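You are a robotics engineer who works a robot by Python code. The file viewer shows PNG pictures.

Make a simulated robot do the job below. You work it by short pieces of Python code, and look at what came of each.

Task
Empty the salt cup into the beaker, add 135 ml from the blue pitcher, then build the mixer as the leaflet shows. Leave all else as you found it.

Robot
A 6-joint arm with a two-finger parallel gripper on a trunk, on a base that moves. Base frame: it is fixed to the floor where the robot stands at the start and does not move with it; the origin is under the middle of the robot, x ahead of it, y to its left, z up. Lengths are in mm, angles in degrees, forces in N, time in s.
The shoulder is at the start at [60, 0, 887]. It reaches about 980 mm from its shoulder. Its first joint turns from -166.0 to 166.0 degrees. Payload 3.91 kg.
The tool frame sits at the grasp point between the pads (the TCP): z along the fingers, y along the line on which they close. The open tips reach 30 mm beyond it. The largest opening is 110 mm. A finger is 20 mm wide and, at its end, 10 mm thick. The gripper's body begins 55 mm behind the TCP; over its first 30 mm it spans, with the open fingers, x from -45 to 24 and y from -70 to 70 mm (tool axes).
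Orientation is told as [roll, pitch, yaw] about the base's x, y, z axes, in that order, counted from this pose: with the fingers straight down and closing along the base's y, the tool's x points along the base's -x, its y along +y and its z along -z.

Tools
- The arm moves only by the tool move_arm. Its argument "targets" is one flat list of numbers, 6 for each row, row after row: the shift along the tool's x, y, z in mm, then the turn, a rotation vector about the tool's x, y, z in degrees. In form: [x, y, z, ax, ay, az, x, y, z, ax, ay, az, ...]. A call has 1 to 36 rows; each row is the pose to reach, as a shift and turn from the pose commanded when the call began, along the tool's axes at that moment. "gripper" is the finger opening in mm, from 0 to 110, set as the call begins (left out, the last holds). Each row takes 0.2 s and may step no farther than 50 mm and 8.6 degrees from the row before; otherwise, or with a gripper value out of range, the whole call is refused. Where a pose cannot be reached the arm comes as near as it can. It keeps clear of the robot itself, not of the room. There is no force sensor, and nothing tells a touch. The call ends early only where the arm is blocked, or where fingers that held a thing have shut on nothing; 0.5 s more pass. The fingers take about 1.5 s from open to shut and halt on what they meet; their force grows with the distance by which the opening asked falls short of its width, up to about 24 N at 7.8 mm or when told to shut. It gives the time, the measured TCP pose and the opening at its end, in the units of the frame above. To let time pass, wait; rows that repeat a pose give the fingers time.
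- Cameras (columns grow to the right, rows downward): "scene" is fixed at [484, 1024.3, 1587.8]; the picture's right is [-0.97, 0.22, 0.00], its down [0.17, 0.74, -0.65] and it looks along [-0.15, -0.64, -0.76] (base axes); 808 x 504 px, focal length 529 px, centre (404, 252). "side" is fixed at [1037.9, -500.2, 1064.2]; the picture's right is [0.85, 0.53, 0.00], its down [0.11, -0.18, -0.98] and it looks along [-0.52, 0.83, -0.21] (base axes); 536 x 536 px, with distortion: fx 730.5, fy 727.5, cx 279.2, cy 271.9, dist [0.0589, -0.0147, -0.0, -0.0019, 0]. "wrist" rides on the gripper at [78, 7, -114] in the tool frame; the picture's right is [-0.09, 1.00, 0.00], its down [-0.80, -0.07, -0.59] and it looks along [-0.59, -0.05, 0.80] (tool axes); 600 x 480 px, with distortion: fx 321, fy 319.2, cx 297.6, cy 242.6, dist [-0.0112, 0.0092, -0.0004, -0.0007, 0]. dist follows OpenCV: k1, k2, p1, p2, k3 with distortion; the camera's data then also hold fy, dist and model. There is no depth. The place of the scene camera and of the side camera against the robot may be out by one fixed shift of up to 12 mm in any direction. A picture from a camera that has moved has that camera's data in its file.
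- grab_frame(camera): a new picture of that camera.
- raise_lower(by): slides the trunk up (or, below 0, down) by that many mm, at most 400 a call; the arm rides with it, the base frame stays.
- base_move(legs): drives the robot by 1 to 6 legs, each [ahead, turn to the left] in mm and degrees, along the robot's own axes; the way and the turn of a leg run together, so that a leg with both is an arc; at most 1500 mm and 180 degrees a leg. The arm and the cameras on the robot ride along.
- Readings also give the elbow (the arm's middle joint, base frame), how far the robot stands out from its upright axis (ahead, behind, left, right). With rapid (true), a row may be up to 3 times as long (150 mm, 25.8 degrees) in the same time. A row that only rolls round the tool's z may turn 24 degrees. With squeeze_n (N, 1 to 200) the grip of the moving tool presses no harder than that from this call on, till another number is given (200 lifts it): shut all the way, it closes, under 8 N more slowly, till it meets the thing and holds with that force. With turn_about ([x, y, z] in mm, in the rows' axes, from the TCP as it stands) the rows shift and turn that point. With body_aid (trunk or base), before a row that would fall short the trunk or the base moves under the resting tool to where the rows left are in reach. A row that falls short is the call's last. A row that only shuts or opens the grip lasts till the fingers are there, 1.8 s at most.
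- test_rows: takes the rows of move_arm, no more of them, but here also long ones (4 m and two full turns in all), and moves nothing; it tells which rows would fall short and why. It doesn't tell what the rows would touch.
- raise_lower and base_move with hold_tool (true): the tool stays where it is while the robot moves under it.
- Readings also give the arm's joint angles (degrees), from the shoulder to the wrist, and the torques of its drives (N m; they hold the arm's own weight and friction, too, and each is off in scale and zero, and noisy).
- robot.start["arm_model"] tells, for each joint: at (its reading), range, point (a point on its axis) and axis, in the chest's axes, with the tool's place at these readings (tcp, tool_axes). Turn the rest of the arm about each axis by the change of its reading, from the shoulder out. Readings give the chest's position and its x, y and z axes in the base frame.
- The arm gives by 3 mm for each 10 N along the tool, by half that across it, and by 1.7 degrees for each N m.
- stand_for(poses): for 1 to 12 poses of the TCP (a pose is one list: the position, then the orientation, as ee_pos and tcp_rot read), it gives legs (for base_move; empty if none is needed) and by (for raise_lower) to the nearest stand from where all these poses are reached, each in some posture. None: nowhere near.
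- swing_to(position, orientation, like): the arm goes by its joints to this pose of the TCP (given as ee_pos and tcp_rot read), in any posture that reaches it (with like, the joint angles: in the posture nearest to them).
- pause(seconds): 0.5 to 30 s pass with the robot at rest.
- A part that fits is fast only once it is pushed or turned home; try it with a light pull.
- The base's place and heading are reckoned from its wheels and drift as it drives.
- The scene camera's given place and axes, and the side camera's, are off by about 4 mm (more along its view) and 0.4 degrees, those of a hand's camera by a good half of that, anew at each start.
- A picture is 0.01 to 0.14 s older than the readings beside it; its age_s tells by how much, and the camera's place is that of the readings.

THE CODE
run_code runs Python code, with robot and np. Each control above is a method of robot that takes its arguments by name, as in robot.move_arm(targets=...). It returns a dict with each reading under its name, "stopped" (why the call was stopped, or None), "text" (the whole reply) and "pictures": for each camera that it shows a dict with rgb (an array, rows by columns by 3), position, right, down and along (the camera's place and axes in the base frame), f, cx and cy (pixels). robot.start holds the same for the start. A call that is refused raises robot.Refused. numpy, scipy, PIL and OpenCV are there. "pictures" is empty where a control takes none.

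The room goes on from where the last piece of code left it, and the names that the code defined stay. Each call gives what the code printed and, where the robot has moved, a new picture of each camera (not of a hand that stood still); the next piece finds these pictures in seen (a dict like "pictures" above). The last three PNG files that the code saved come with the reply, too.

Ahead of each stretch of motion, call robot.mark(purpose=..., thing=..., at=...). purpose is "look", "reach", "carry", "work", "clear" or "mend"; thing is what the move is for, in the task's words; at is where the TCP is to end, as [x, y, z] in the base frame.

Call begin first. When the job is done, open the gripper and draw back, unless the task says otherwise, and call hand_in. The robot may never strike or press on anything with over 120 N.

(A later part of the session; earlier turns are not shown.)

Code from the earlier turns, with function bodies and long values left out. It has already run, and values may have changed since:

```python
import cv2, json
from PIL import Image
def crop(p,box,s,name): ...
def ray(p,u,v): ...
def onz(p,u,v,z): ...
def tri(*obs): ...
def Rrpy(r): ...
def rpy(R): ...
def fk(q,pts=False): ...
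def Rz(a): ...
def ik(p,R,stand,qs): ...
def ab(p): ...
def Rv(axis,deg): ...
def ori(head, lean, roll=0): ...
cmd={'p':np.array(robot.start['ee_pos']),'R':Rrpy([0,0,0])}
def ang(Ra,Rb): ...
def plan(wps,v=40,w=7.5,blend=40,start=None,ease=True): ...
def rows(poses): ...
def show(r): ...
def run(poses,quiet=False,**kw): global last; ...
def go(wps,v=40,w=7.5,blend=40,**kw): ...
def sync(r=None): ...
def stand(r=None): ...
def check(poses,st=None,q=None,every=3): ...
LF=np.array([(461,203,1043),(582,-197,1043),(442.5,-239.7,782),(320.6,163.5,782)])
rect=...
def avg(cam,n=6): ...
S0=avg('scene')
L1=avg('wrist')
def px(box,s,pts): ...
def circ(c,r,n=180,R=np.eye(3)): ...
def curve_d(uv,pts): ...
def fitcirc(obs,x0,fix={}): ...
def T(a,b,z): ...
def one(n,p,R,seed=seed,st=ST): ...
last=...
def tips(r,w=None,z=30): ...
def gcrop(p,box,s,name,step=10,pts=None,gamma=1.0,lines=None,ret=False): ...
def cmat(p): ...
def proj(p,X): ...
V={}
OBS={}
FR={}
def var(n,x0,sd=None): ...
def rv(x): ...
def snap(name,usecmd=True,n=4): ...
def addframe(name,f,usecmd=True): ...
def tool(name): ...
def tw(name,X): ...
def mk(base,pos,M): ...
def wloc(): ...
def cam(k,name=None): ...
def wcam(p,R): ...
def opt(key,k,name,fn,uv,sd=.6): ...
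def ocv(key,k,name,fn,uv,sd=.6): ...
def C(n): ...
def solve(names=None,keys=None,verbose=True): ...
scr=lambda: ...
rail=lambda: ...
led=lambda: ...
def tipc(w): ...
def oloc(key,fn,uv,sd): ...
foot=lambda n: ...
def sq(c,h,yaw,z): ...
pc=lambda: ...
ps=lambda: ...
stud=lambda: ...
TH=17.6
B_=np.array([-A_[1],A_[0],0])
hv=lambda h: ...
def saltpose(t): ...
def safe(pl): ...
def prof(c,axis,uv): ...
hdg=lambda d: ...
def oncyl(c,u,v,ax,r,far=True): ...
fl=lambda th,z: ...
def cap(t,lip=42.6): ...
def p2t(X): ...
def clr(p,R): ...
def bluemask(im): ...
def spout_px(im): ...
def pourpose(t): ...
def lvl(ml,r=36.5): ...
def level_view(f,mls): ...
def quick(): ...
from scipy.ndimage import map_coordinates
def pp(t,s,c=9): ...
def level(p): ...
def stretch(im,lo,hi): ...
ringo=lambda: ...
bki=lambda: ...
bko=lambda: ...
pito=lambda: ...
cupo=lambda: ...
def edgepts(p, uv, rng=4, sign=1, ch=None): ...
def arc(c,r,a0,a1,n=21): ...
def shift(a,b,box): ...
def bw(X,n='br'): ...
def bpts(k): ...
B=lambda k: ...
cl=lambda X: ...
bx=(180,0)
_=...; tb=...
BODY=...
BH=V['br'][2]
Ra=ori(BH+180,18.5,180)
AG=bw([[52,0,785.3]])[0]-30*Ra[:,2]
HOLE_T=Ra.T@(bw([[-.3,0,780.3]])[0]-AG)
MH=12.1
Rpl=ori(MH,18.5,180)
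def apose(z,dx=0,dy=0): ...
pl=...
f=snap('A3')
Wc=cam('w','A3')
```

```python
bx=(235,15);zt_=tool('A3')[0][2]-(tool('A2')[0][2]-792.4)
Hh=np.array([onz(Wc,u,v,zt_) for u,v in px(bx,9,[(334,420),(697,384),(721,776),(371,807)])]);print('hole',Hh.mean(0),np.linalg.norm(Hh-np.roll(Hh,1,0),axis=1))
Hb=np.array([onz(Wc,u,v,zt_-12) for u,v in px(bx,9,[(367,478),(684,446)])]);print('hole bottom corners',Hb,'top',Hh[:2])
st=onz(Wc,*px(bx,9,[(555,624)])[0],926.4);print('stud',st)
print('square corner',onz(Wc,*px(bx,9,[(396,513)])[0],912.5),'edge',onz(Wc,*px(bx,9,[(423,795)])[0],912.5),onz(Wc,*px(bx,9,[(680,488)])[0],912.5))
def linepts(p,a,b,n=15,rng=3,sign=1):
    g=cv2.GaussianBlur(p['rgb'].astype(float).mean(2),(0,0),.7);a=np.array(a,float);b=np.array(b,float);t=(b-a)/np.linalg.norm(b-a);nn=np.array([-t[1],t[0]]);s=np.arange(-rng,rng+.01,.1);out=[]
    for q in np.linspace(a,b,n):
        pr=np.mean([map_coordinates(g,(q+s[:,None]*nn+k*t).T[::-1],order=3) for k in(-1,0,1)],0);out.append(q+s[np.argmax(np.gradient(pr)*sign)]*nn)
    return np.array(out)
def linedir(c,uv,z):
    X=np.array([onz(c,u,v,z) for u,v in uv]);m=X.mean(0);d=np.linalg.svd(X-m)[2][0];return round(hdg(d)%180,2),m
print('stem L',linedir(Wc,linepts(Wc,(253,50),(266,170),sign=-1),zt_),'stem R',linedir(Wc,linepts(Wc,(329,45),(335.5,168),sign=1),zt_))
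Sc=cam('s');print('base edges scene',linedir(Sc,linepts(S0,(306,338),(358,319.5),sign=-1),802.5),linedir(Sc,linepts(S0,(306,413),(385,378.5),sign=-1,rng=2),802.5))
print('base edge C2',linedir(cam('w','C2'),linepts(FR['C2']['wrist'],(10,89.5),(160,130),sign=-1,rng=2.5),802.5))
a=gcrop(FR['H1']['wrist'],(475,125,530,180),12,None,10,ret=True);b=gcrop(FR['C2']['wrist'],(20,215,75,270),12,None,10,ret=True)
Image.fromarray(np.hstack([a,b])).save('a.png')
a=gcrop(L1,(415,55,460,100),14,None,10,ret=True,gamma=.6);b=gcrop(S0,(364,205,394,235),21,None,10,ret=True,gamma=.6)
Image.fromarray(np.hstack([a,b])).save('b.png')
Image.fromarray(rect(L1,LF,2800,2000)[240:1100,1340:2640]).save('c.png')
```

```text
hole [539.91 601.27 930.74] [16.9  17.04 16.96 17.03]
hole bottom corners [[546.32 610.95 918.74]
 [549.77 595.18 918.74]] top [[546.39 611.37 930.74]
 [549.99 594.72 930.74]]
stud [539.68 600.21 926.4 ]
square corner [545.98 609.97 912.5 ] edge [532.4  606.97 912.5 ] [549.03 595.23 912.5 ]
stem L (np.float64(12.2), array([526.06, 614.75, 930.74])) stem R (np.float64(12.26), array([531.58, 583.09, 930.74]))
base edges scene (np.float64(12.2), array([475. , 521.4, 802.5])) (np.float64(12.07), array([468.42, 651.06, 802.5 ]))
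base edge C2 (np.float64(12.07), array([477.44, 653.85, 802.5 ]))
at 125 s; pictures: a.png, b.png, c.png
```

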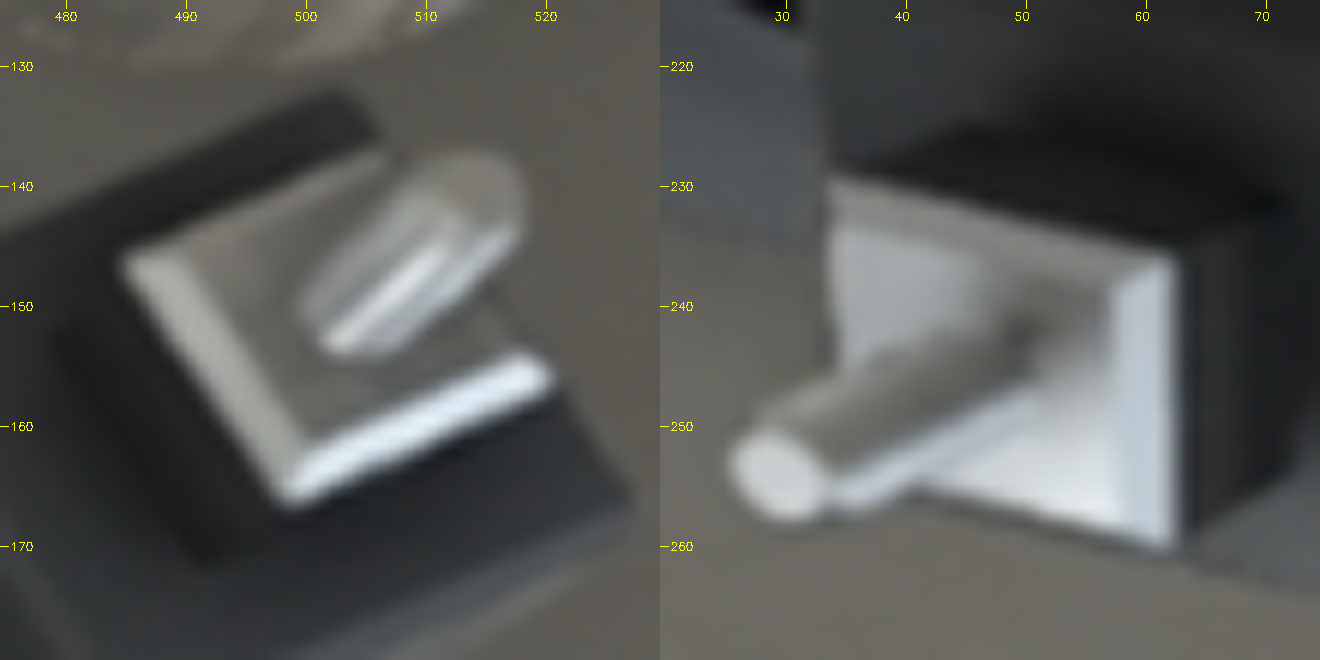

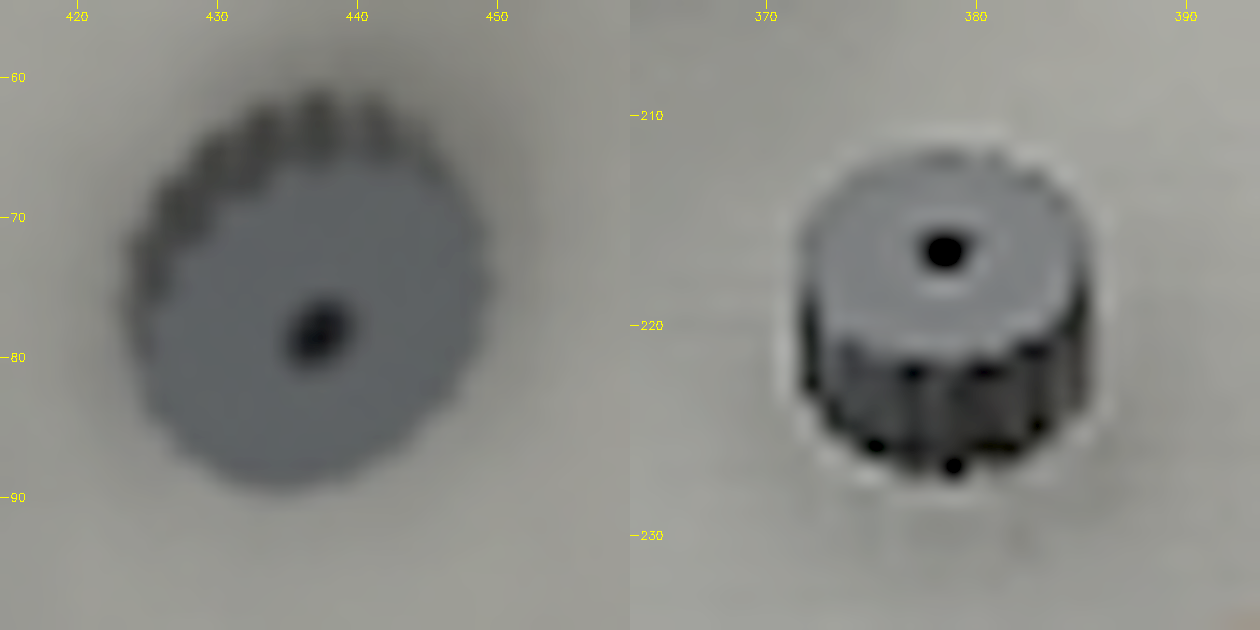

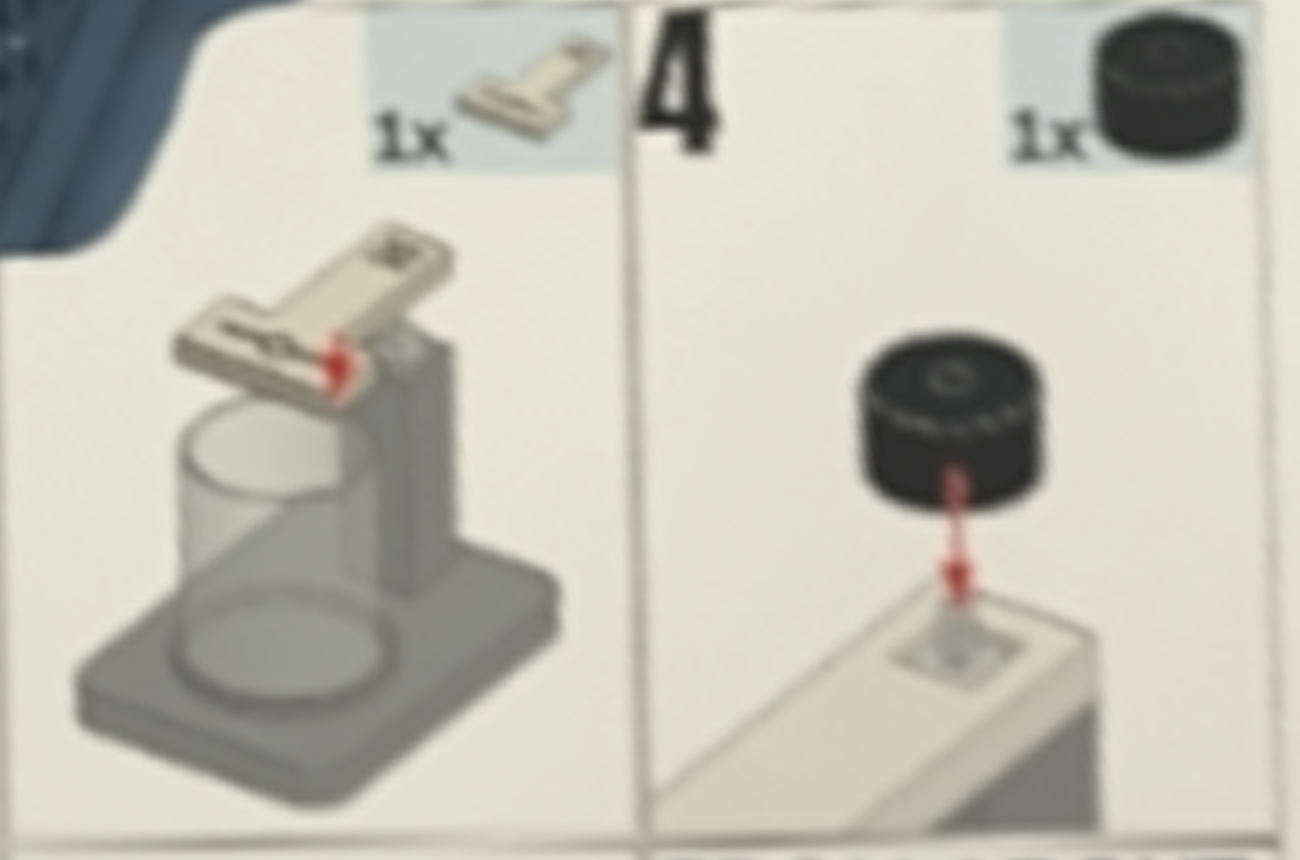

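```python
run([apose(z,-.2,-1.05) for z in(916.5,914,911,908,905,903,901.5)]);f=snap('A4',False);Wc=cam('w','A4')
gcrop(Wc,(235,15,350,130),7,'a.png',10)
print('in hand',shift(FR['A3']['wrist'],f['wrist'],(245,28,335,50)),'side: hand',shift(FR['A3']['side'],f['side'],(305,130,365,175)))
gcrop(f['scene'],(265,290,375,390),8,'b.png',20,gamma=.7)
gcrop(f['side'],(305,180,405,240),10,'c.png',20,gamma=.7)
```

```text
t 126.7 pos [480.1, 586.2, 936.7] rot [-0.1, 18.9, -167.8] w 31.1 q [-22.6, 8.9, 0.0, 110.2, -11.4, 44.3, -147.6] tq [1.19, -9.61, -0.01, -8.09, -0.2, 0.1, 0.04] stopped None | err [ 1.06 -0.37  1.75] 0.43
in hand [-0.03 -0.02] side: hand [-1.07  9.28]
at 127 s; pictures: scene, wrist, side, a.png, b.png, c.png
```

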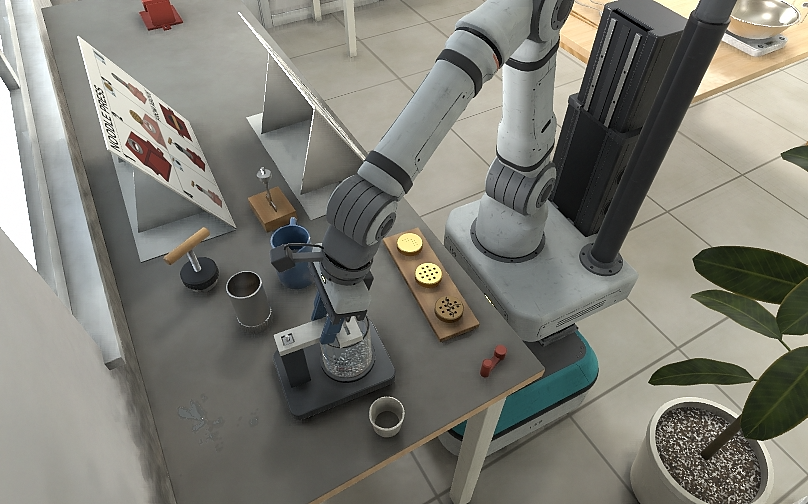

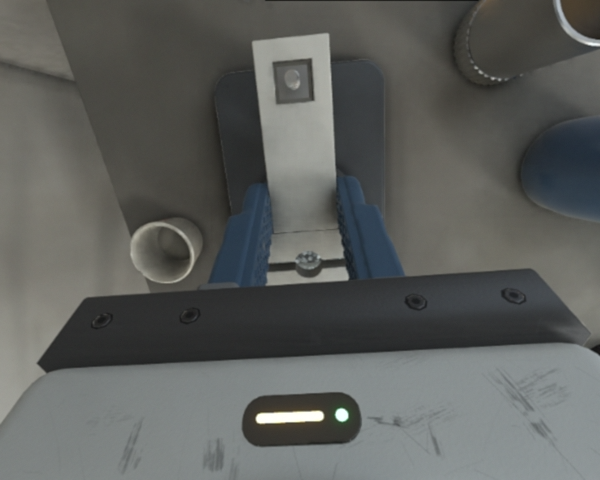

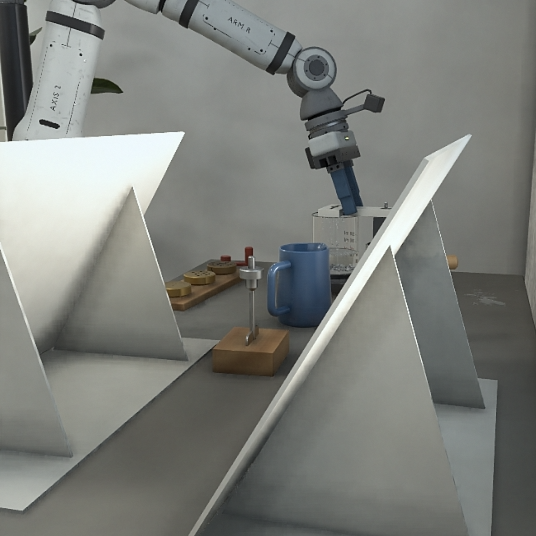

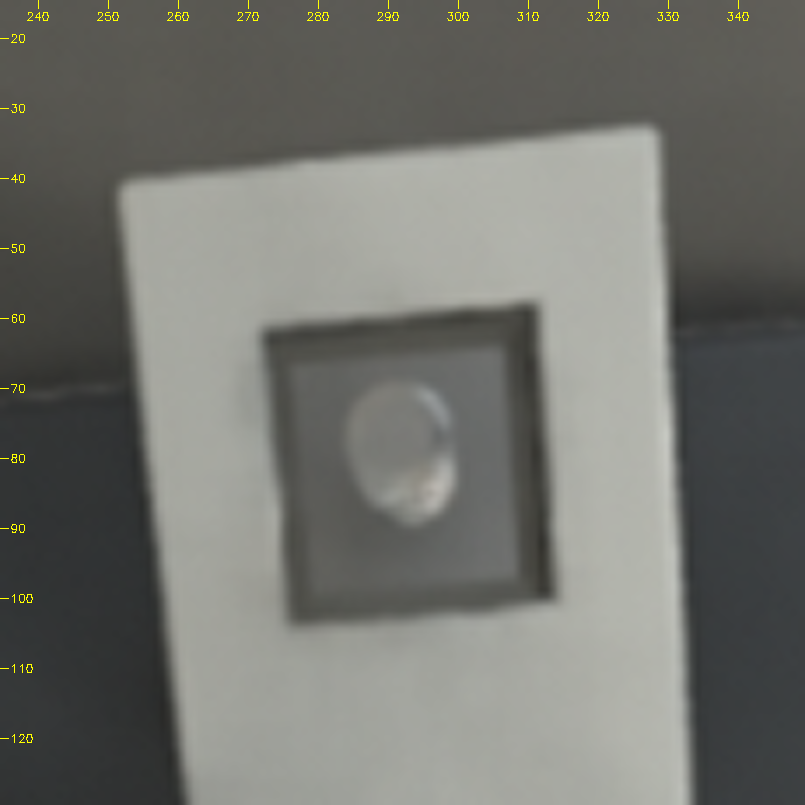

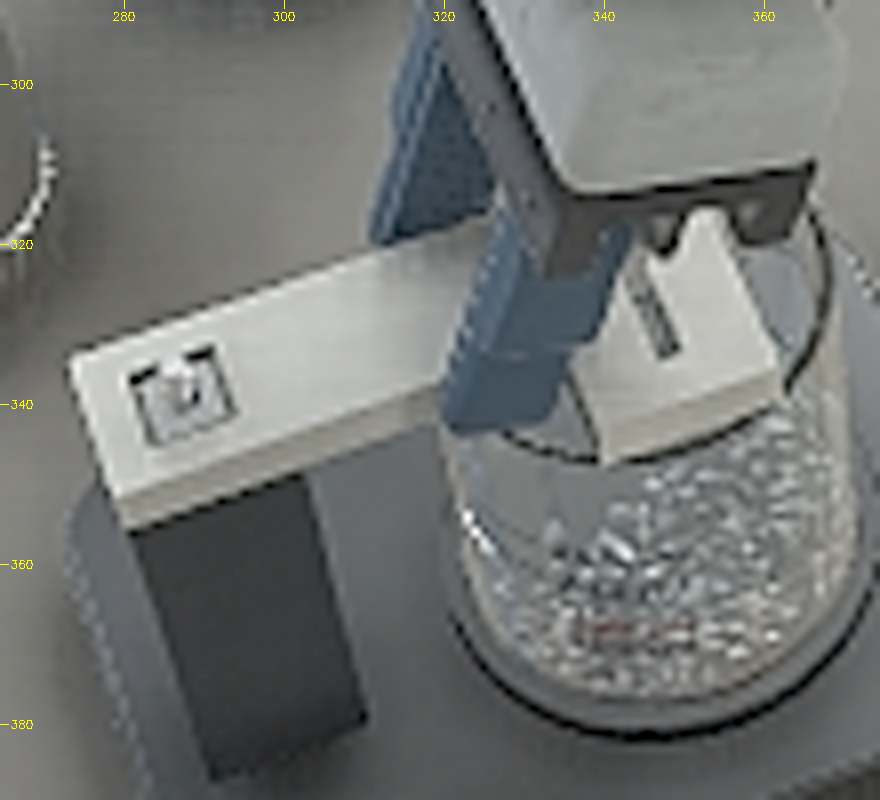

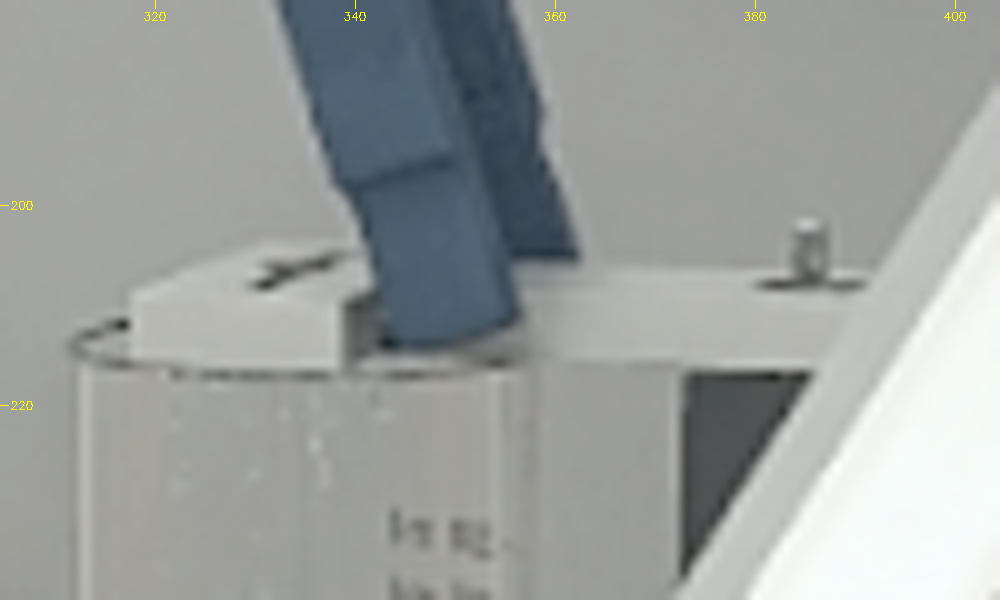

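```python
Sc=cam('s');kb=fitcirc([(Sc,px((364,205),21,[(315,480),(245,460),(185,400),(400,450),(455,390)]))],[355,260,780,15],{2:780,3:15})[0];print(kb,[onz(Sc,378.5,216.5,z) for z in(796,798,800)])
KN=onz(Sc,378.5,216.5,798);print(ab(KN),'leaflet edge',ab(onz(Sc,389,190,782)),ab(np.array([448.3,213.9,1044])),'board',ab(onz(Sc,382.5,238,790)),ab(onz(Sc,418,226.5,790)))
Rk=ori(TH,0,0)
p0,R0_=apose(903.4,-.2,-1.05)
robot.mark(purpose='clear',thing='mixer arm',at=(p0+[0,0,40]).tolist())
run([(p0,R0_)],gripper=48)
pl=plan([(p0+[0,0,36],R0_),([425,455,975],ori(110,0,0)),([KN[0]+8,KN[1]+35,925],ori(35,0,0)),([KN[0],KN[1],865],Rk)],v=38,w=8.3,blend=20)
check(pl,every=3);safe(pl)
E=np.linspace(onz(Sc,389,190,782),[448.3,213.9,1044],40)
def near(pl,E): return [int(min(np.linalg.norm(E-(p+R@np.array(x)),axis=1).min()-r for x,r in[([88,7,-125],32),([0,0,-205],60),([0,40,-75],35),([0,-40,-75],35)])) for p,R in pl]
print(near(pl,E))
if min(near(pl,E))>3:
    robot.mark(purpose='reach',thing='black knob',at=[KN[0],KN[1],815])
    run(pl);f=snap('K0');Wc=cam('w','K0')
    gcrop(Wc,(240,90,370,210),8,'a.png',10,gamma=.6,lines=[proj(Wc,circ(KN,15))])
```

```text
[347.17 262.34 780.    15.  ] [array([346.98, 262.33, 796.  ]), array([347.28, 264.28, 798.  ]), array([347.57, 266.23, 800.  ])]
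[410.93 146.9  798.  ] leaflet edge [344.89  70.7  782.  ] [ 491.99   68.34 1044.  ] board [428.87 198.01 790.  ] [349.34 205.35 790.  ]
t 127.8 pos [480.3, 585.9, 936.4] rot [0.2, 18.2, -167.6] w 48.1 q [-22.6, 9.1, 0.0, 109.8, -11.2, 45.0, -147.8] tq [0.39, -10.16, -0.03, -9.66, -0.03, -0.2, -0.04] stopped None | err [ 1.26 -0.67 -0.45] 0.43
0 [479.03 586.55 955.1 ] [ -22.67    7.71    0.    108.35  -10.71   47.66 -148.27]  dq 3
3 [466.05 554.94 973.37] [ -20.64    4.95    0.    108.12   -9.79   55.09 -131.66]  dq 7
6 [450.57 517.24 973.98] [ -16.98    2.82    0.    109.93   -7.16   60.43 -113.37]  dq 6
9 [435.08 479.55 974.6 ] [-11.92   0.66   0.   111.91  -3.1   64.95 -96.96]  dq 5
12 [417.22 437.62 969.42] [ -5.9   -2.48   0.   116.1   -0.01  66.37 -80.67]  dq 6
15 [394.9  387.77 953.41] [  0.65  -6.87   0.   123.16  -0.01  63.7  -63.21]  dq 6
18 [372.58 337.92 937.41] [  8.65 -10.48   0.   129.18  -0.01  61.28 -47.2 ]  dq 5
21 [352.8  288.42 906.39] [ 18.11 -11.46   0.   135.35  -0.    56.1  -32.65]  dq 5
23 [347.28 264.28 865.  ] [ 23.06  -8.05   0.   139.79  -0.    48.25 -25.6 ]  dq 3
[294, 287, 276, 265, 255, 246, 236, 214, 192, 171, 151, 132, 114, 101, 93, 92, 95, 91, 73, 57, 43, 28, 14, 7]
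t 133.6 pos [347.4, 266.9, 865.8] rot [-0.1, 0.0, 17.3] w 48.1 q [22.7, -7.8, 0.0, 139.5, -0.1, 48.3, -24.8] tq [0.39, -4.82, -0.06, -7.92, -0.07, -0.03, 0.05] stopped None | err [0.12 2.62 0.8 ] 0.32
at 134 s; pictures: scene, wrist, side, a.png
```

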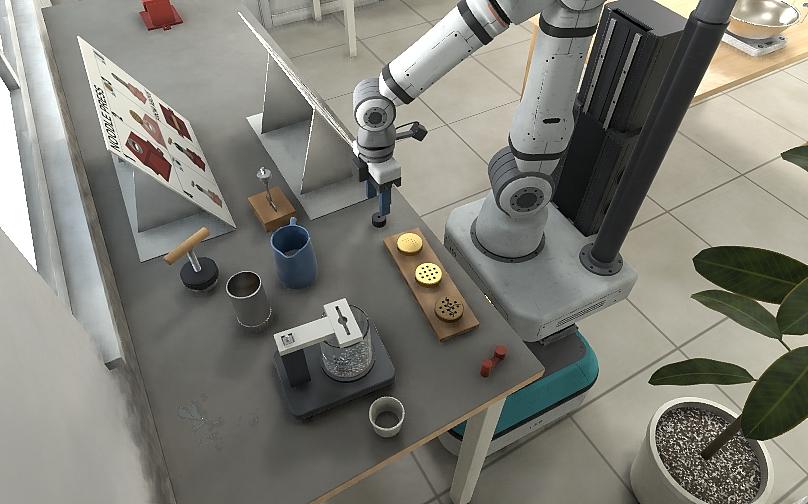

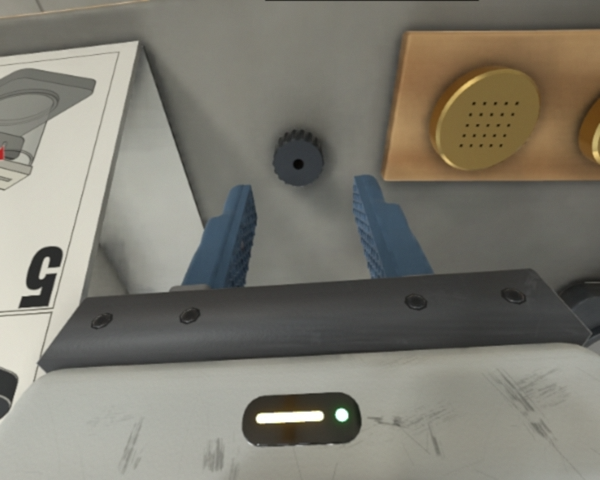

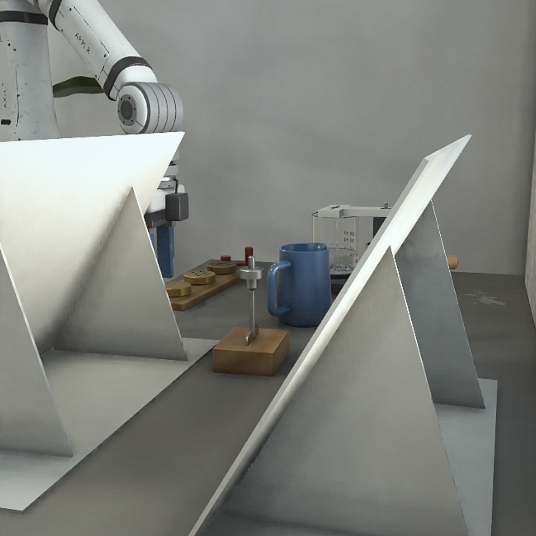

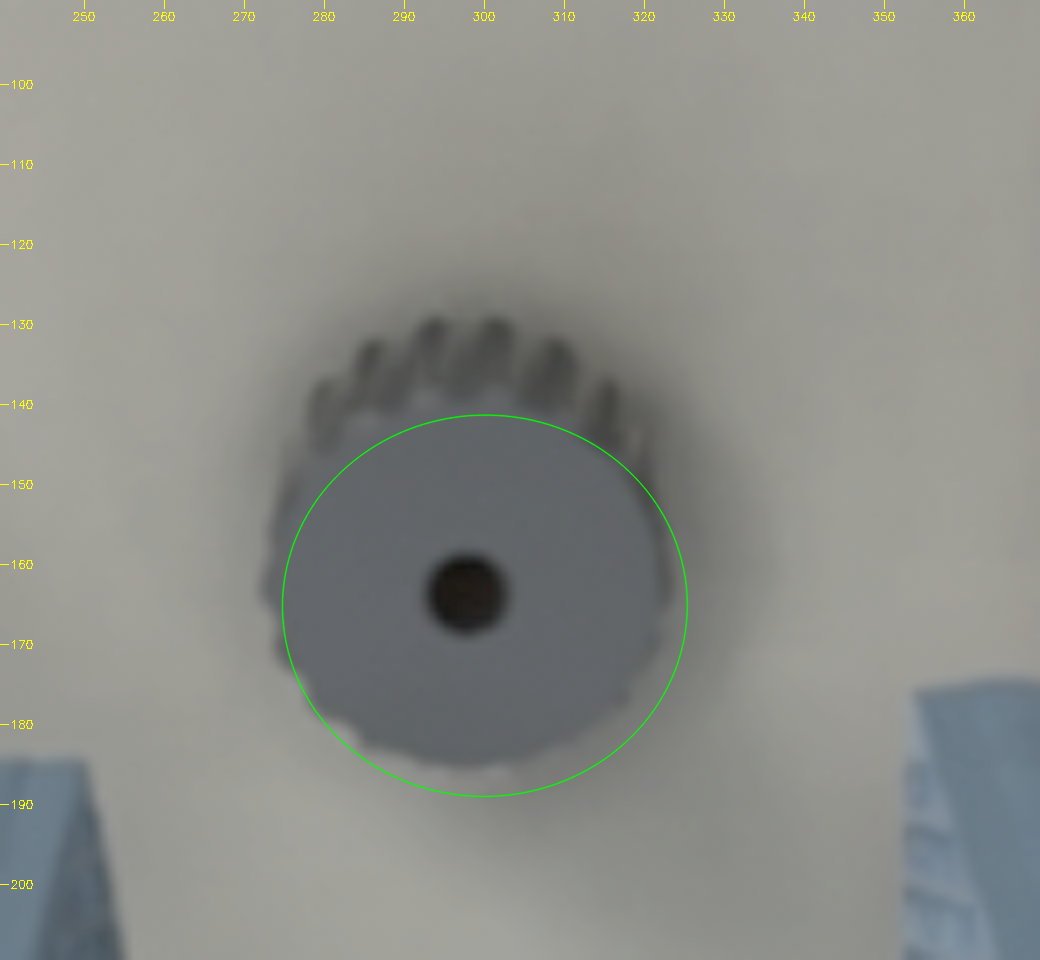

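```python
X,e=tri((Wc,297.9,163.8),(Sc,378.5,216.5));print('knob top',X,e,onz(Wc,297.9,163.8,796))
print('foot',fitcirc([(Wc,px((240,90),8,[(433,317),(497,317),(372,339),(558,339),(322,380),(611,379)]))],[347,263,780,15],{2:780,3:15}))
n=np.cross(B_,E[-1]-E[0]);n/=np.linalg.norm(n)
for uv in linepts(Wc,(137,50),(88,280),5,5,1):
    o,d=ray(Wc,*uv);print(uv,ab(o+d*((E[0]-o)@n)/(d@n)))
print(ab(X),tool('K0')[0]-cmd['p'],ik([*X[:2],812],Rk,stand(),last['joint angles']))
```

```text
knob top [346.89 262.78 796.33] [0.18037916786875183, 0.1803791678687607] [346.84 262.88 796.  ]
foot (array([346.01, 262.64, 780.  ,  15.  ]), 0.07)
[136.32  49.85] [344.71  66.29 781.67]
[123.28 107.19] [365.03  66.85 817.86]
[110.25 164.52] [381.6   67.31 847.38]
[ 97.32 221.87] [395.38  67.74 871.92]
[ 84.28 279.21] [407.01  68.04 892.64]
[410.11 145.59 796.33] [0.66 1.43 0.61] (array([ 23.39,  -1.46,   0.  , 144.01,  -0.  ,  37.45, -25.93]), np.float64(4.229634709021651e-13))
at 134 s; pictures: none, as the robot has not moved
```

```python
KG=np.array([346.5,262.3,813.5])
pl=plan([(KG+[0,0,5],Rk)],v=24)+[(KG,Rk)];safe(pl)
run(pl);f=snap('K1')
r=run([(KG,Rk)],gripper=0);f=snap('K2')
def darkc(p,u,v,r=12):
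    g=p['rgb'].astype(float).mean(2);y0,x0=int(v)-r,int(u)-r;g=g[y0:y0+2*r+1,x0:x0+2*r+1];lo,hi=np.percentile(g,5),np.percentile(g,80);w=np.clip((hi-g)/(hi-lo)*1.6-.3,0,1)
    yy,xx=np.mgrid[:2*r+1,:2*r+1];return np.array([(w*xx).sum()/w.sum()+x0,(w*yy).sum()/w.sum()+y0])
u0=proj(wloc(),[0,0,17.3])[0];kh=darkc(f['wrist'],*u0);print(u0,kh,'in tool',onz(wloc(),*kh,17.3))
gcrop(f['wrist'],(240,130,370,260),7,'a.png',10,gamma=.6,pts=[u0,kh])
KT=onz(wloc(),*kh,17.3)
if 27<r['width']<32 and np.hypot(*KT[:2])<2:
    Rs_=ori(192.1,0,0);SP=np.array([539.7,600.3,0])
    def kpose(zb,dx=0,dy=0,R=Rs_): return SP+[dx,dy,zb]-R@np.array([KT[0],KT[1],33.3]),R
    pl=[(KG+[0,0,5],Rk)]+plan([(KG+[-3,10,55],Rk),(KG+[8,45,115],ori(35,0,0)),([450,460,1000],ori(115,0,0)),(kpose(972)[0]+[-4,-6,0],ori(186,0,0)),kpose(964)],v=38,w=8.3,blend=20,start=(KG+[0,0,5],Rk))
    print(near(pl,E)[:8]);safe(pl)
    robot.mark(purpose='carry',thing='black knob',at=kpose(915.5)[0].tolist())
    run(pl);f=snap('K3');Wc=cam('w','K3')
    gcrop(Wc,(240,100,370,260),6,'b.png',10,gamma=.7,pts=proj(Wc,stud()));print(darkc(Wc,*u0))
    gcrop(f['side'],(305,150,415,240),9,'c.png',20,gamma=.7)
```

```text
t 134.6 pos [347.0, 262.3, 813.5] rot [-0.1, 0.1, 17.4] w 48.1 q [23.1, -1.5, 0.0, 143.8, -0.2, 37.7, -25.3] tq [0.44, -6.32, 0.4, -6.63, -0.02, 0.02, 0.0] stopped None | err [0.5 0.  0. ] 0.24
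t 135.6 pos [346.6, 263.6, 813.2] rot [-0.1, 0.0, 17.4] w 27.0 q [23.0, -1.5, 0.0, 143.8, -0.2, 37.6, -25.1] tq [-0.08, -5.71, 0.08, -6.44, 0.08, 0.0, 0.02] stopped None | err [ 0.1  1.3 -0.3] 0.22
[303.31 210.85] [303.38 212.08] in tool [-0.67 -0.02 17.3 ]
at 136 s; pictures: scene, wrist, side, a.png
```

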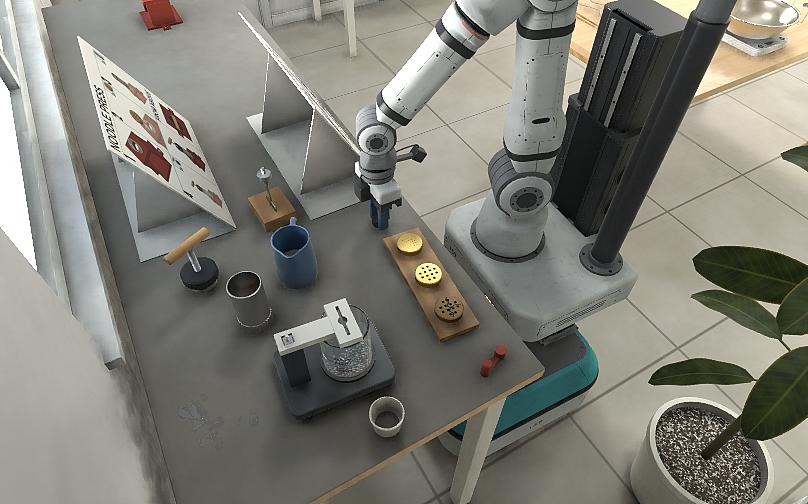

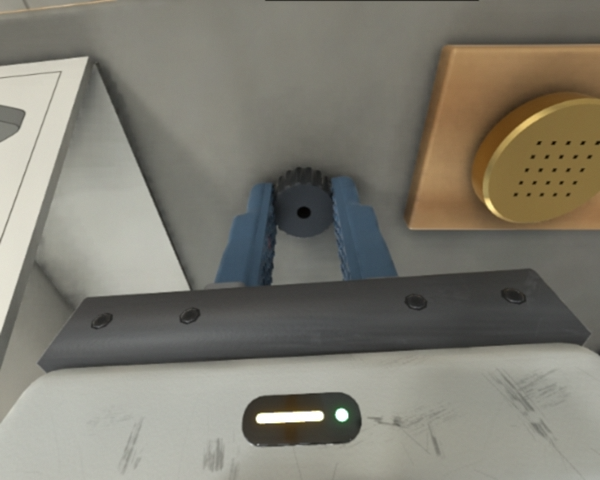

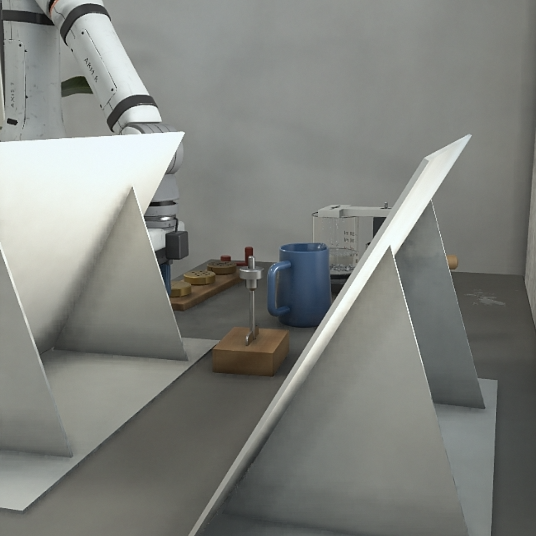

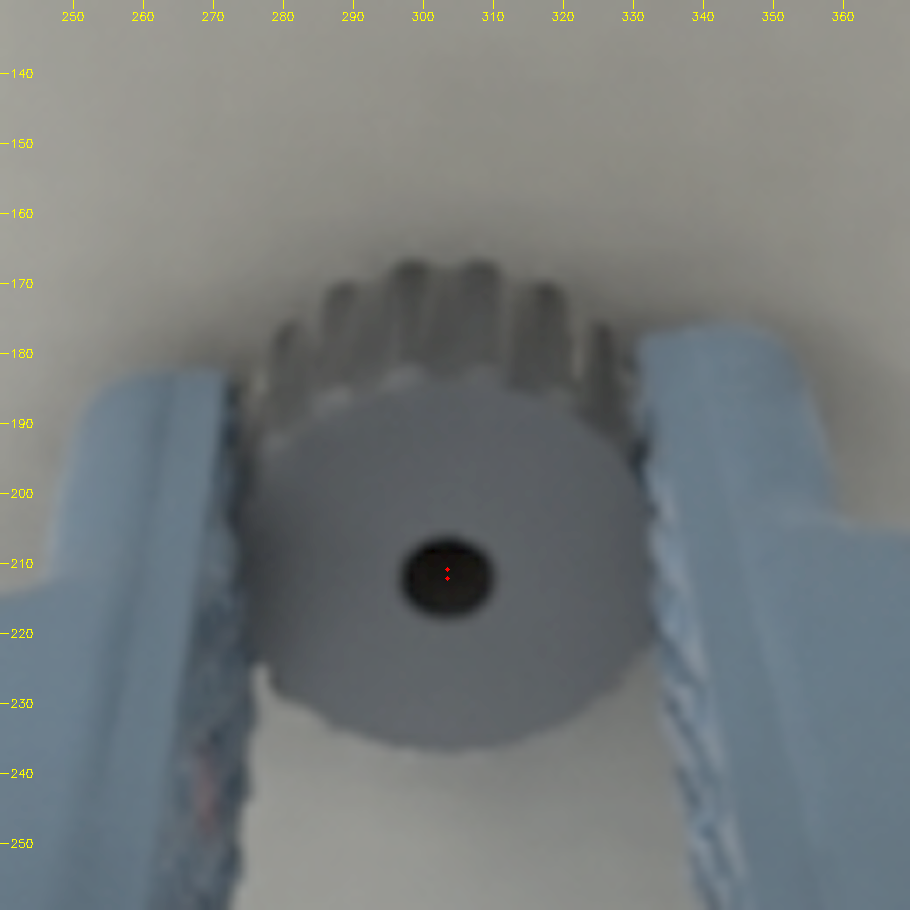

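```python
Rs_=ori(192.1,0,0);SP=np.array([539.7,600.3,0])
def kpose(zb,dx=0,dy=0,R=Rs_): return SP+[dx,dy,zb]-R@np.array([KT[0],KT[1],33.3]),R
pl=[(KG+[0,0,5],Rk)]+plan([(KG+[-3,10,55],Rk),(KG+[8,45,115],ori(35,0,0)),([450,460,1000],ori(115,0,0)),(kpose(972)[0]+[-4,-6,0],ori(186,0,0)),kpose(964)],v=38,w=8.3,blend=20,start=(KG+[0,0,5],Rk))
print(near(pl,E)[:8]);safe(pl)
robot.mark(purpose='carry',thing='black knob',at=kpose(915.5)[0].tolist())
run(pl);f=snap('K3');Wc=cam('w','K3')
gcrop(Wc,(240,100,370,260),7,'b.png',10,gamma=.7,pts=proj(Wc,stud()));print(darkc(Wc,*u0))
gcrop(f['side'],(305,150,415,240),9,'c.png',20,gamma=.7)
```

```text
[0, 5, 17, 31, 45, 57, 71, 88]
t 141.0 pos [539.8, 601.5, 997.2] rot [-0.1, 0.0, -168.2] w 27.0 q [-17.0, 22.7, 0.0, 79.1, 0.2, 78.1, -159.8] tq [0.03, -14.02, -0.19, -9.63, 0.21, -0.04, 0.06] stopped None | err [-0.56  1.08 -0.1 ] 0.32
[303.51 212.04]
at 141 s; pictures: scene, wrist, side, b.png, c.png
```

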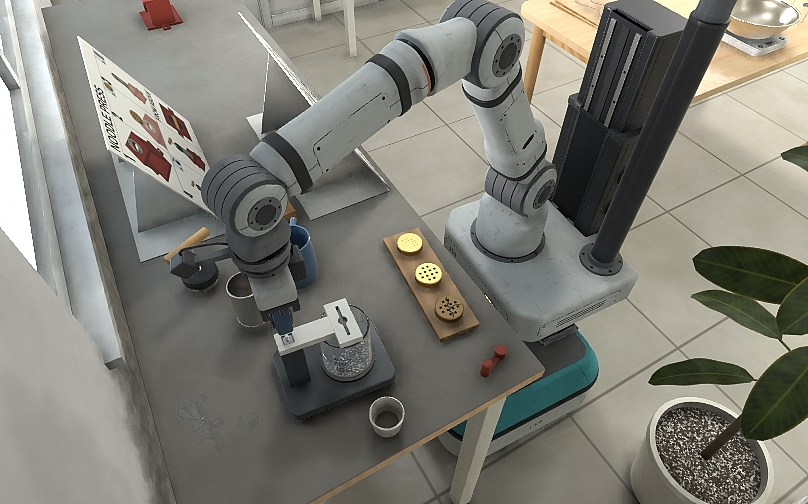

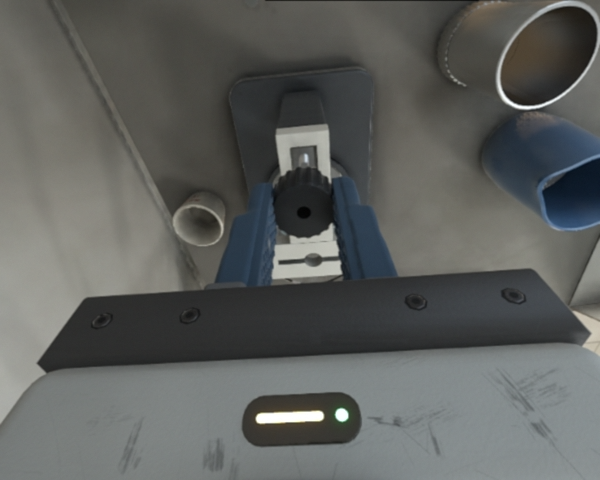

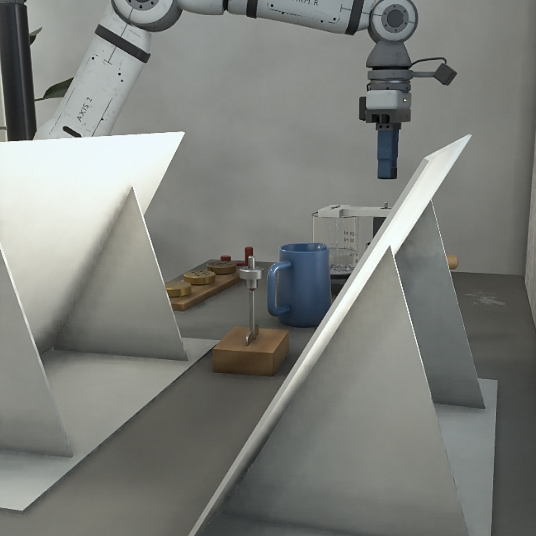

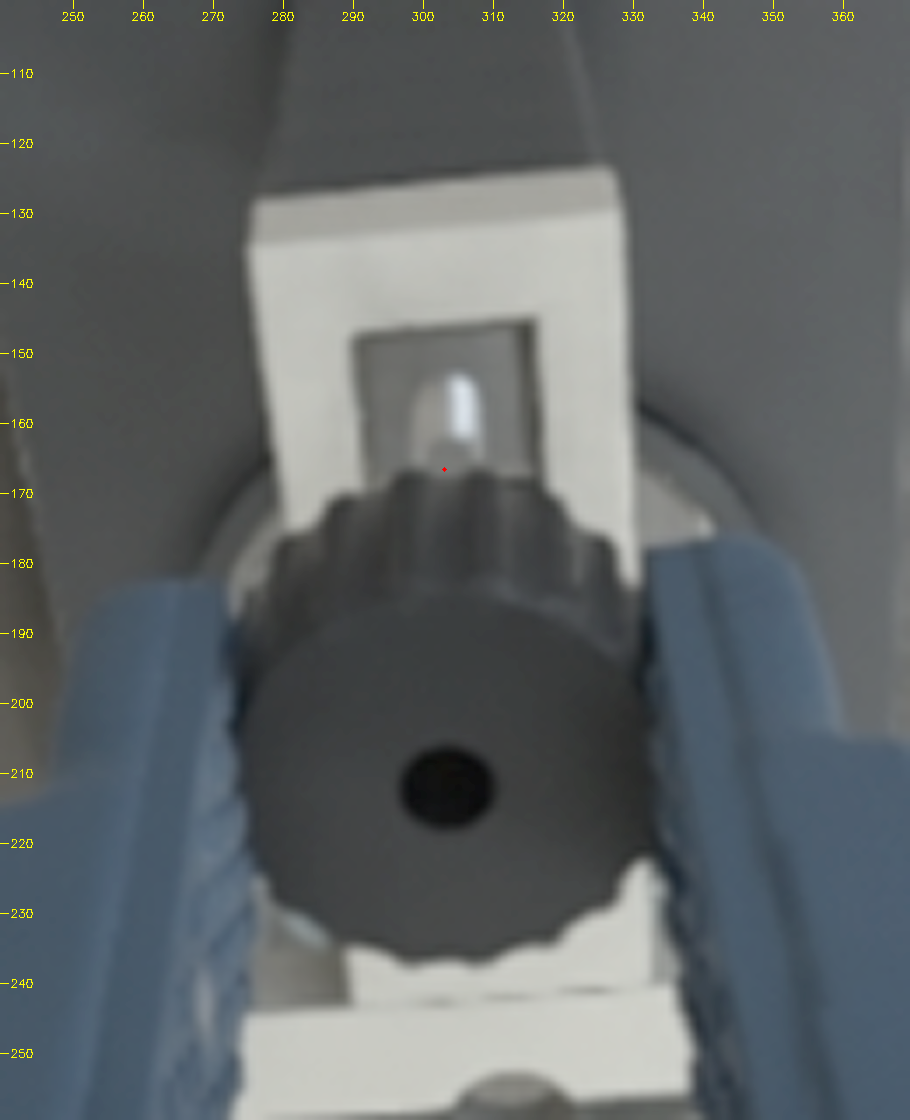

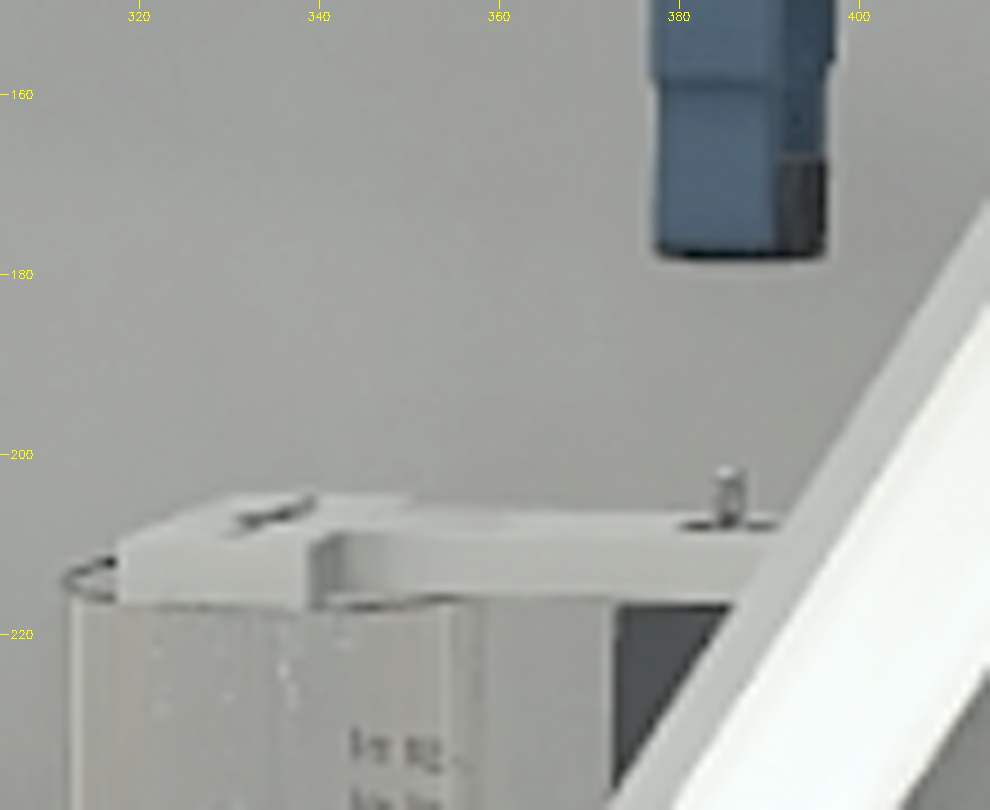

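```python
bx=(240,100)
tail3=np.array([onz(Wc,u,v,915.5) for u,v in px(bx,7,[(246,247),(626,208)])]);st3=onz(Wc,*px(bx,7,[(447,471)])[0],926.4);print(tail3.mean(0),st3,np.linalg.norm(tail3[0]-tail3[1]))
kn3=tw('K3',[KT[0],KT[1],33.3]);print('knob',kn3);d=st3-kn3;DX,DY=d[:2]
run([kpose(z,DX,DY) for z in(956,944,934,930,928.5)]);f=snap('K4');Wc=cam('w','K4')
gcrop(Wc,(240,110,370,260),7,'b.png',10,gamma=.7,pts=proj(Wc,tail3))
gcrop(f['side'],(365,175,405,220),20,'c.png',5,gamma=.7,pts=proj(cam('d'),[stud(),stud()+[0,0,10],stud()-[0,0,10]]))
print('knob',tw('K4',[KT[0],KT[1],33.3]))
```

```text
[556.85 603.44 915.5 ] [539.56 600.34 926.4 ] 32.66982512775155
knob [539.53 601.02 963.67]
t 142.3 pos [541.4, 599.6, 960.9] rot [-0.3, 0.0, -168.2] w 27.0 q [-16.9, 23.7, 0.0, 83.4, 0.2, 72.9, -159.9] tq [0.07, -14.07, -0.09, -10.25, 0.08, -0.03, 0.02] stopped None | err [ 1.   -0.14 -0.9 ] 0.42
knob [540.48 599.91 927.8 ]
at 142 s; pictures: scene, wrist, side, b.png, c.png
```

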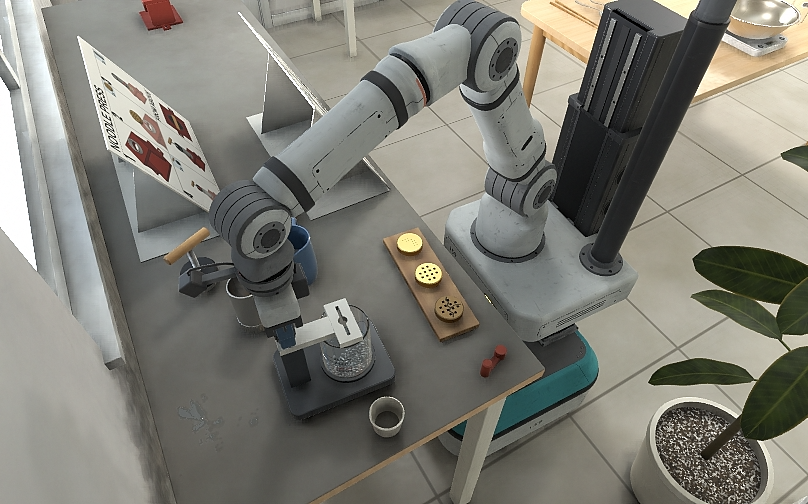

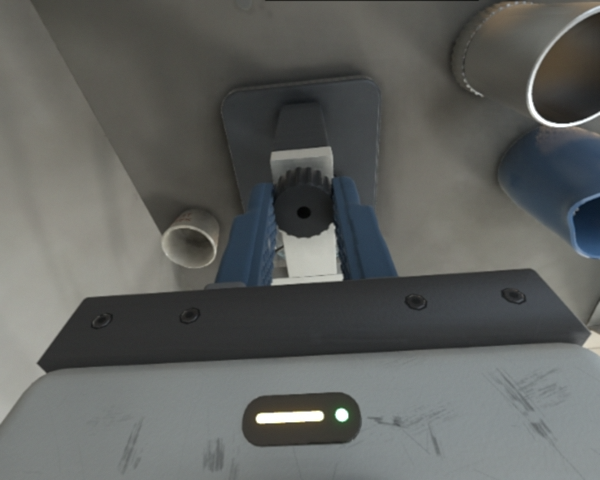

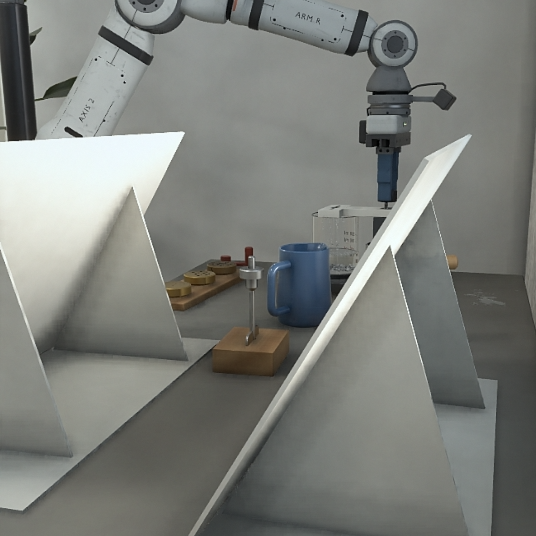

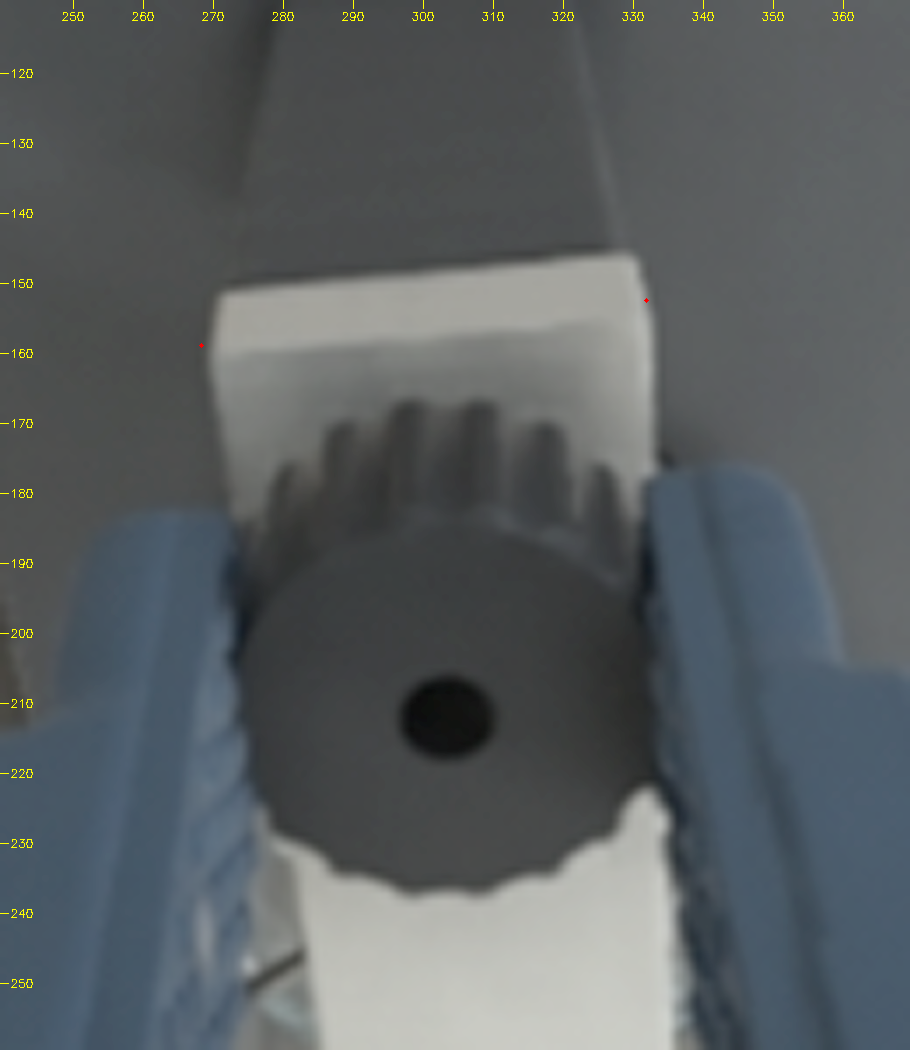

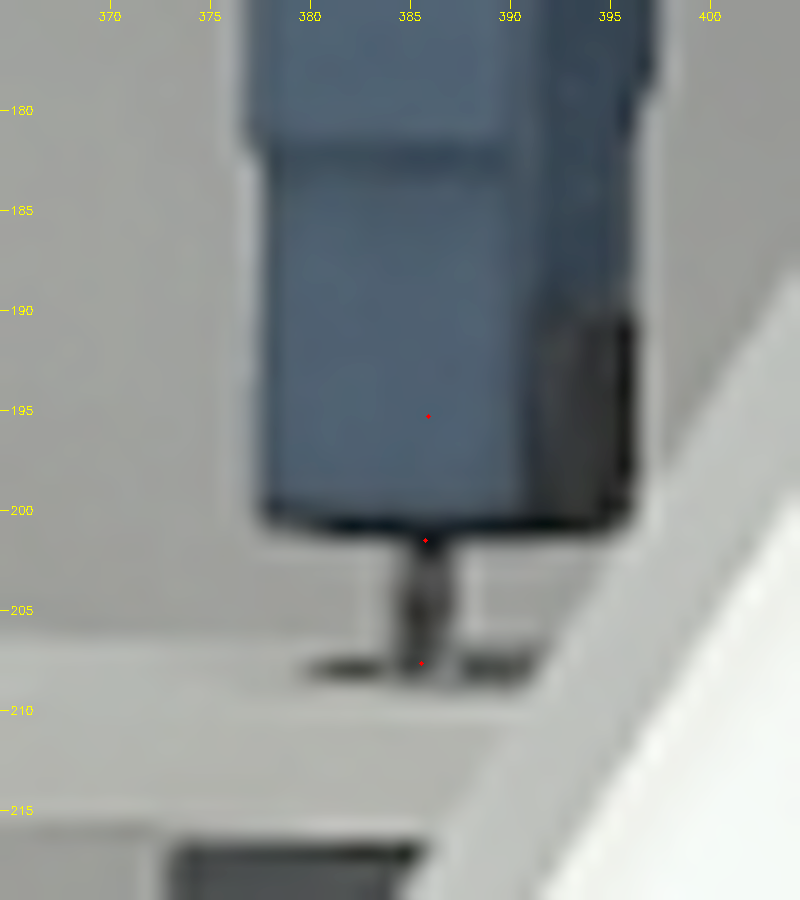

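```python
tail4=np.array([onz(Wc,u,v,915.5) for u,v in px((240,110),7,[(209,355),(653,312)])]);d=st3+(tail4-tail3).mean(0)-tw('K4',[KT[0],KT[1],33.3]);print('offset',d)
DX+=d[0];DY+=d[1]
robot.mark(purpose='work',thing='black knob',at=kpose(915.5)[0].tolist())
run([kpose(z,DX,DY) for z in(928.3,927.5,926,924.5,923)]);f=snap('K5',False);Wc=cam('w','K5')
HB=(360,112,415,150)
print('hand shift px',shift(FR['K4']['side'],f['side'],HB),'knob',darkc(Wc,*u0))
gcrop(Wc,(240,130,370,250),6,'b.png',10,gamma=.7)
gcrop(f['side'],(365,175,405,220),16,'c.png',5,gamma=.7,pts=proj(cam('d'),[stud(),stud()+[0,0,10],stud()-[0,0,10]]))
```

```text
offset [-1.68 -0.22 -1.4 ]
t 143.6 pos [540.8, 600.0, 954.9] rot [-0.3, 0.0, -168.2] w 27.0 q [-16.9, 23.6, 0.0, 84.4, 0.2, 71.9, -159.8] tq [0.36, -14.25, -0.06, -9.88, 0.05, 0.01, 0.01] stopped None | err [ 2.08  0.48 -1.4 ] 0.42
hand shift px [-1.11  3.54] knob [303.49 212.03]
at 144 s; pictures: scene, wrist, side, b.png, c.png
```

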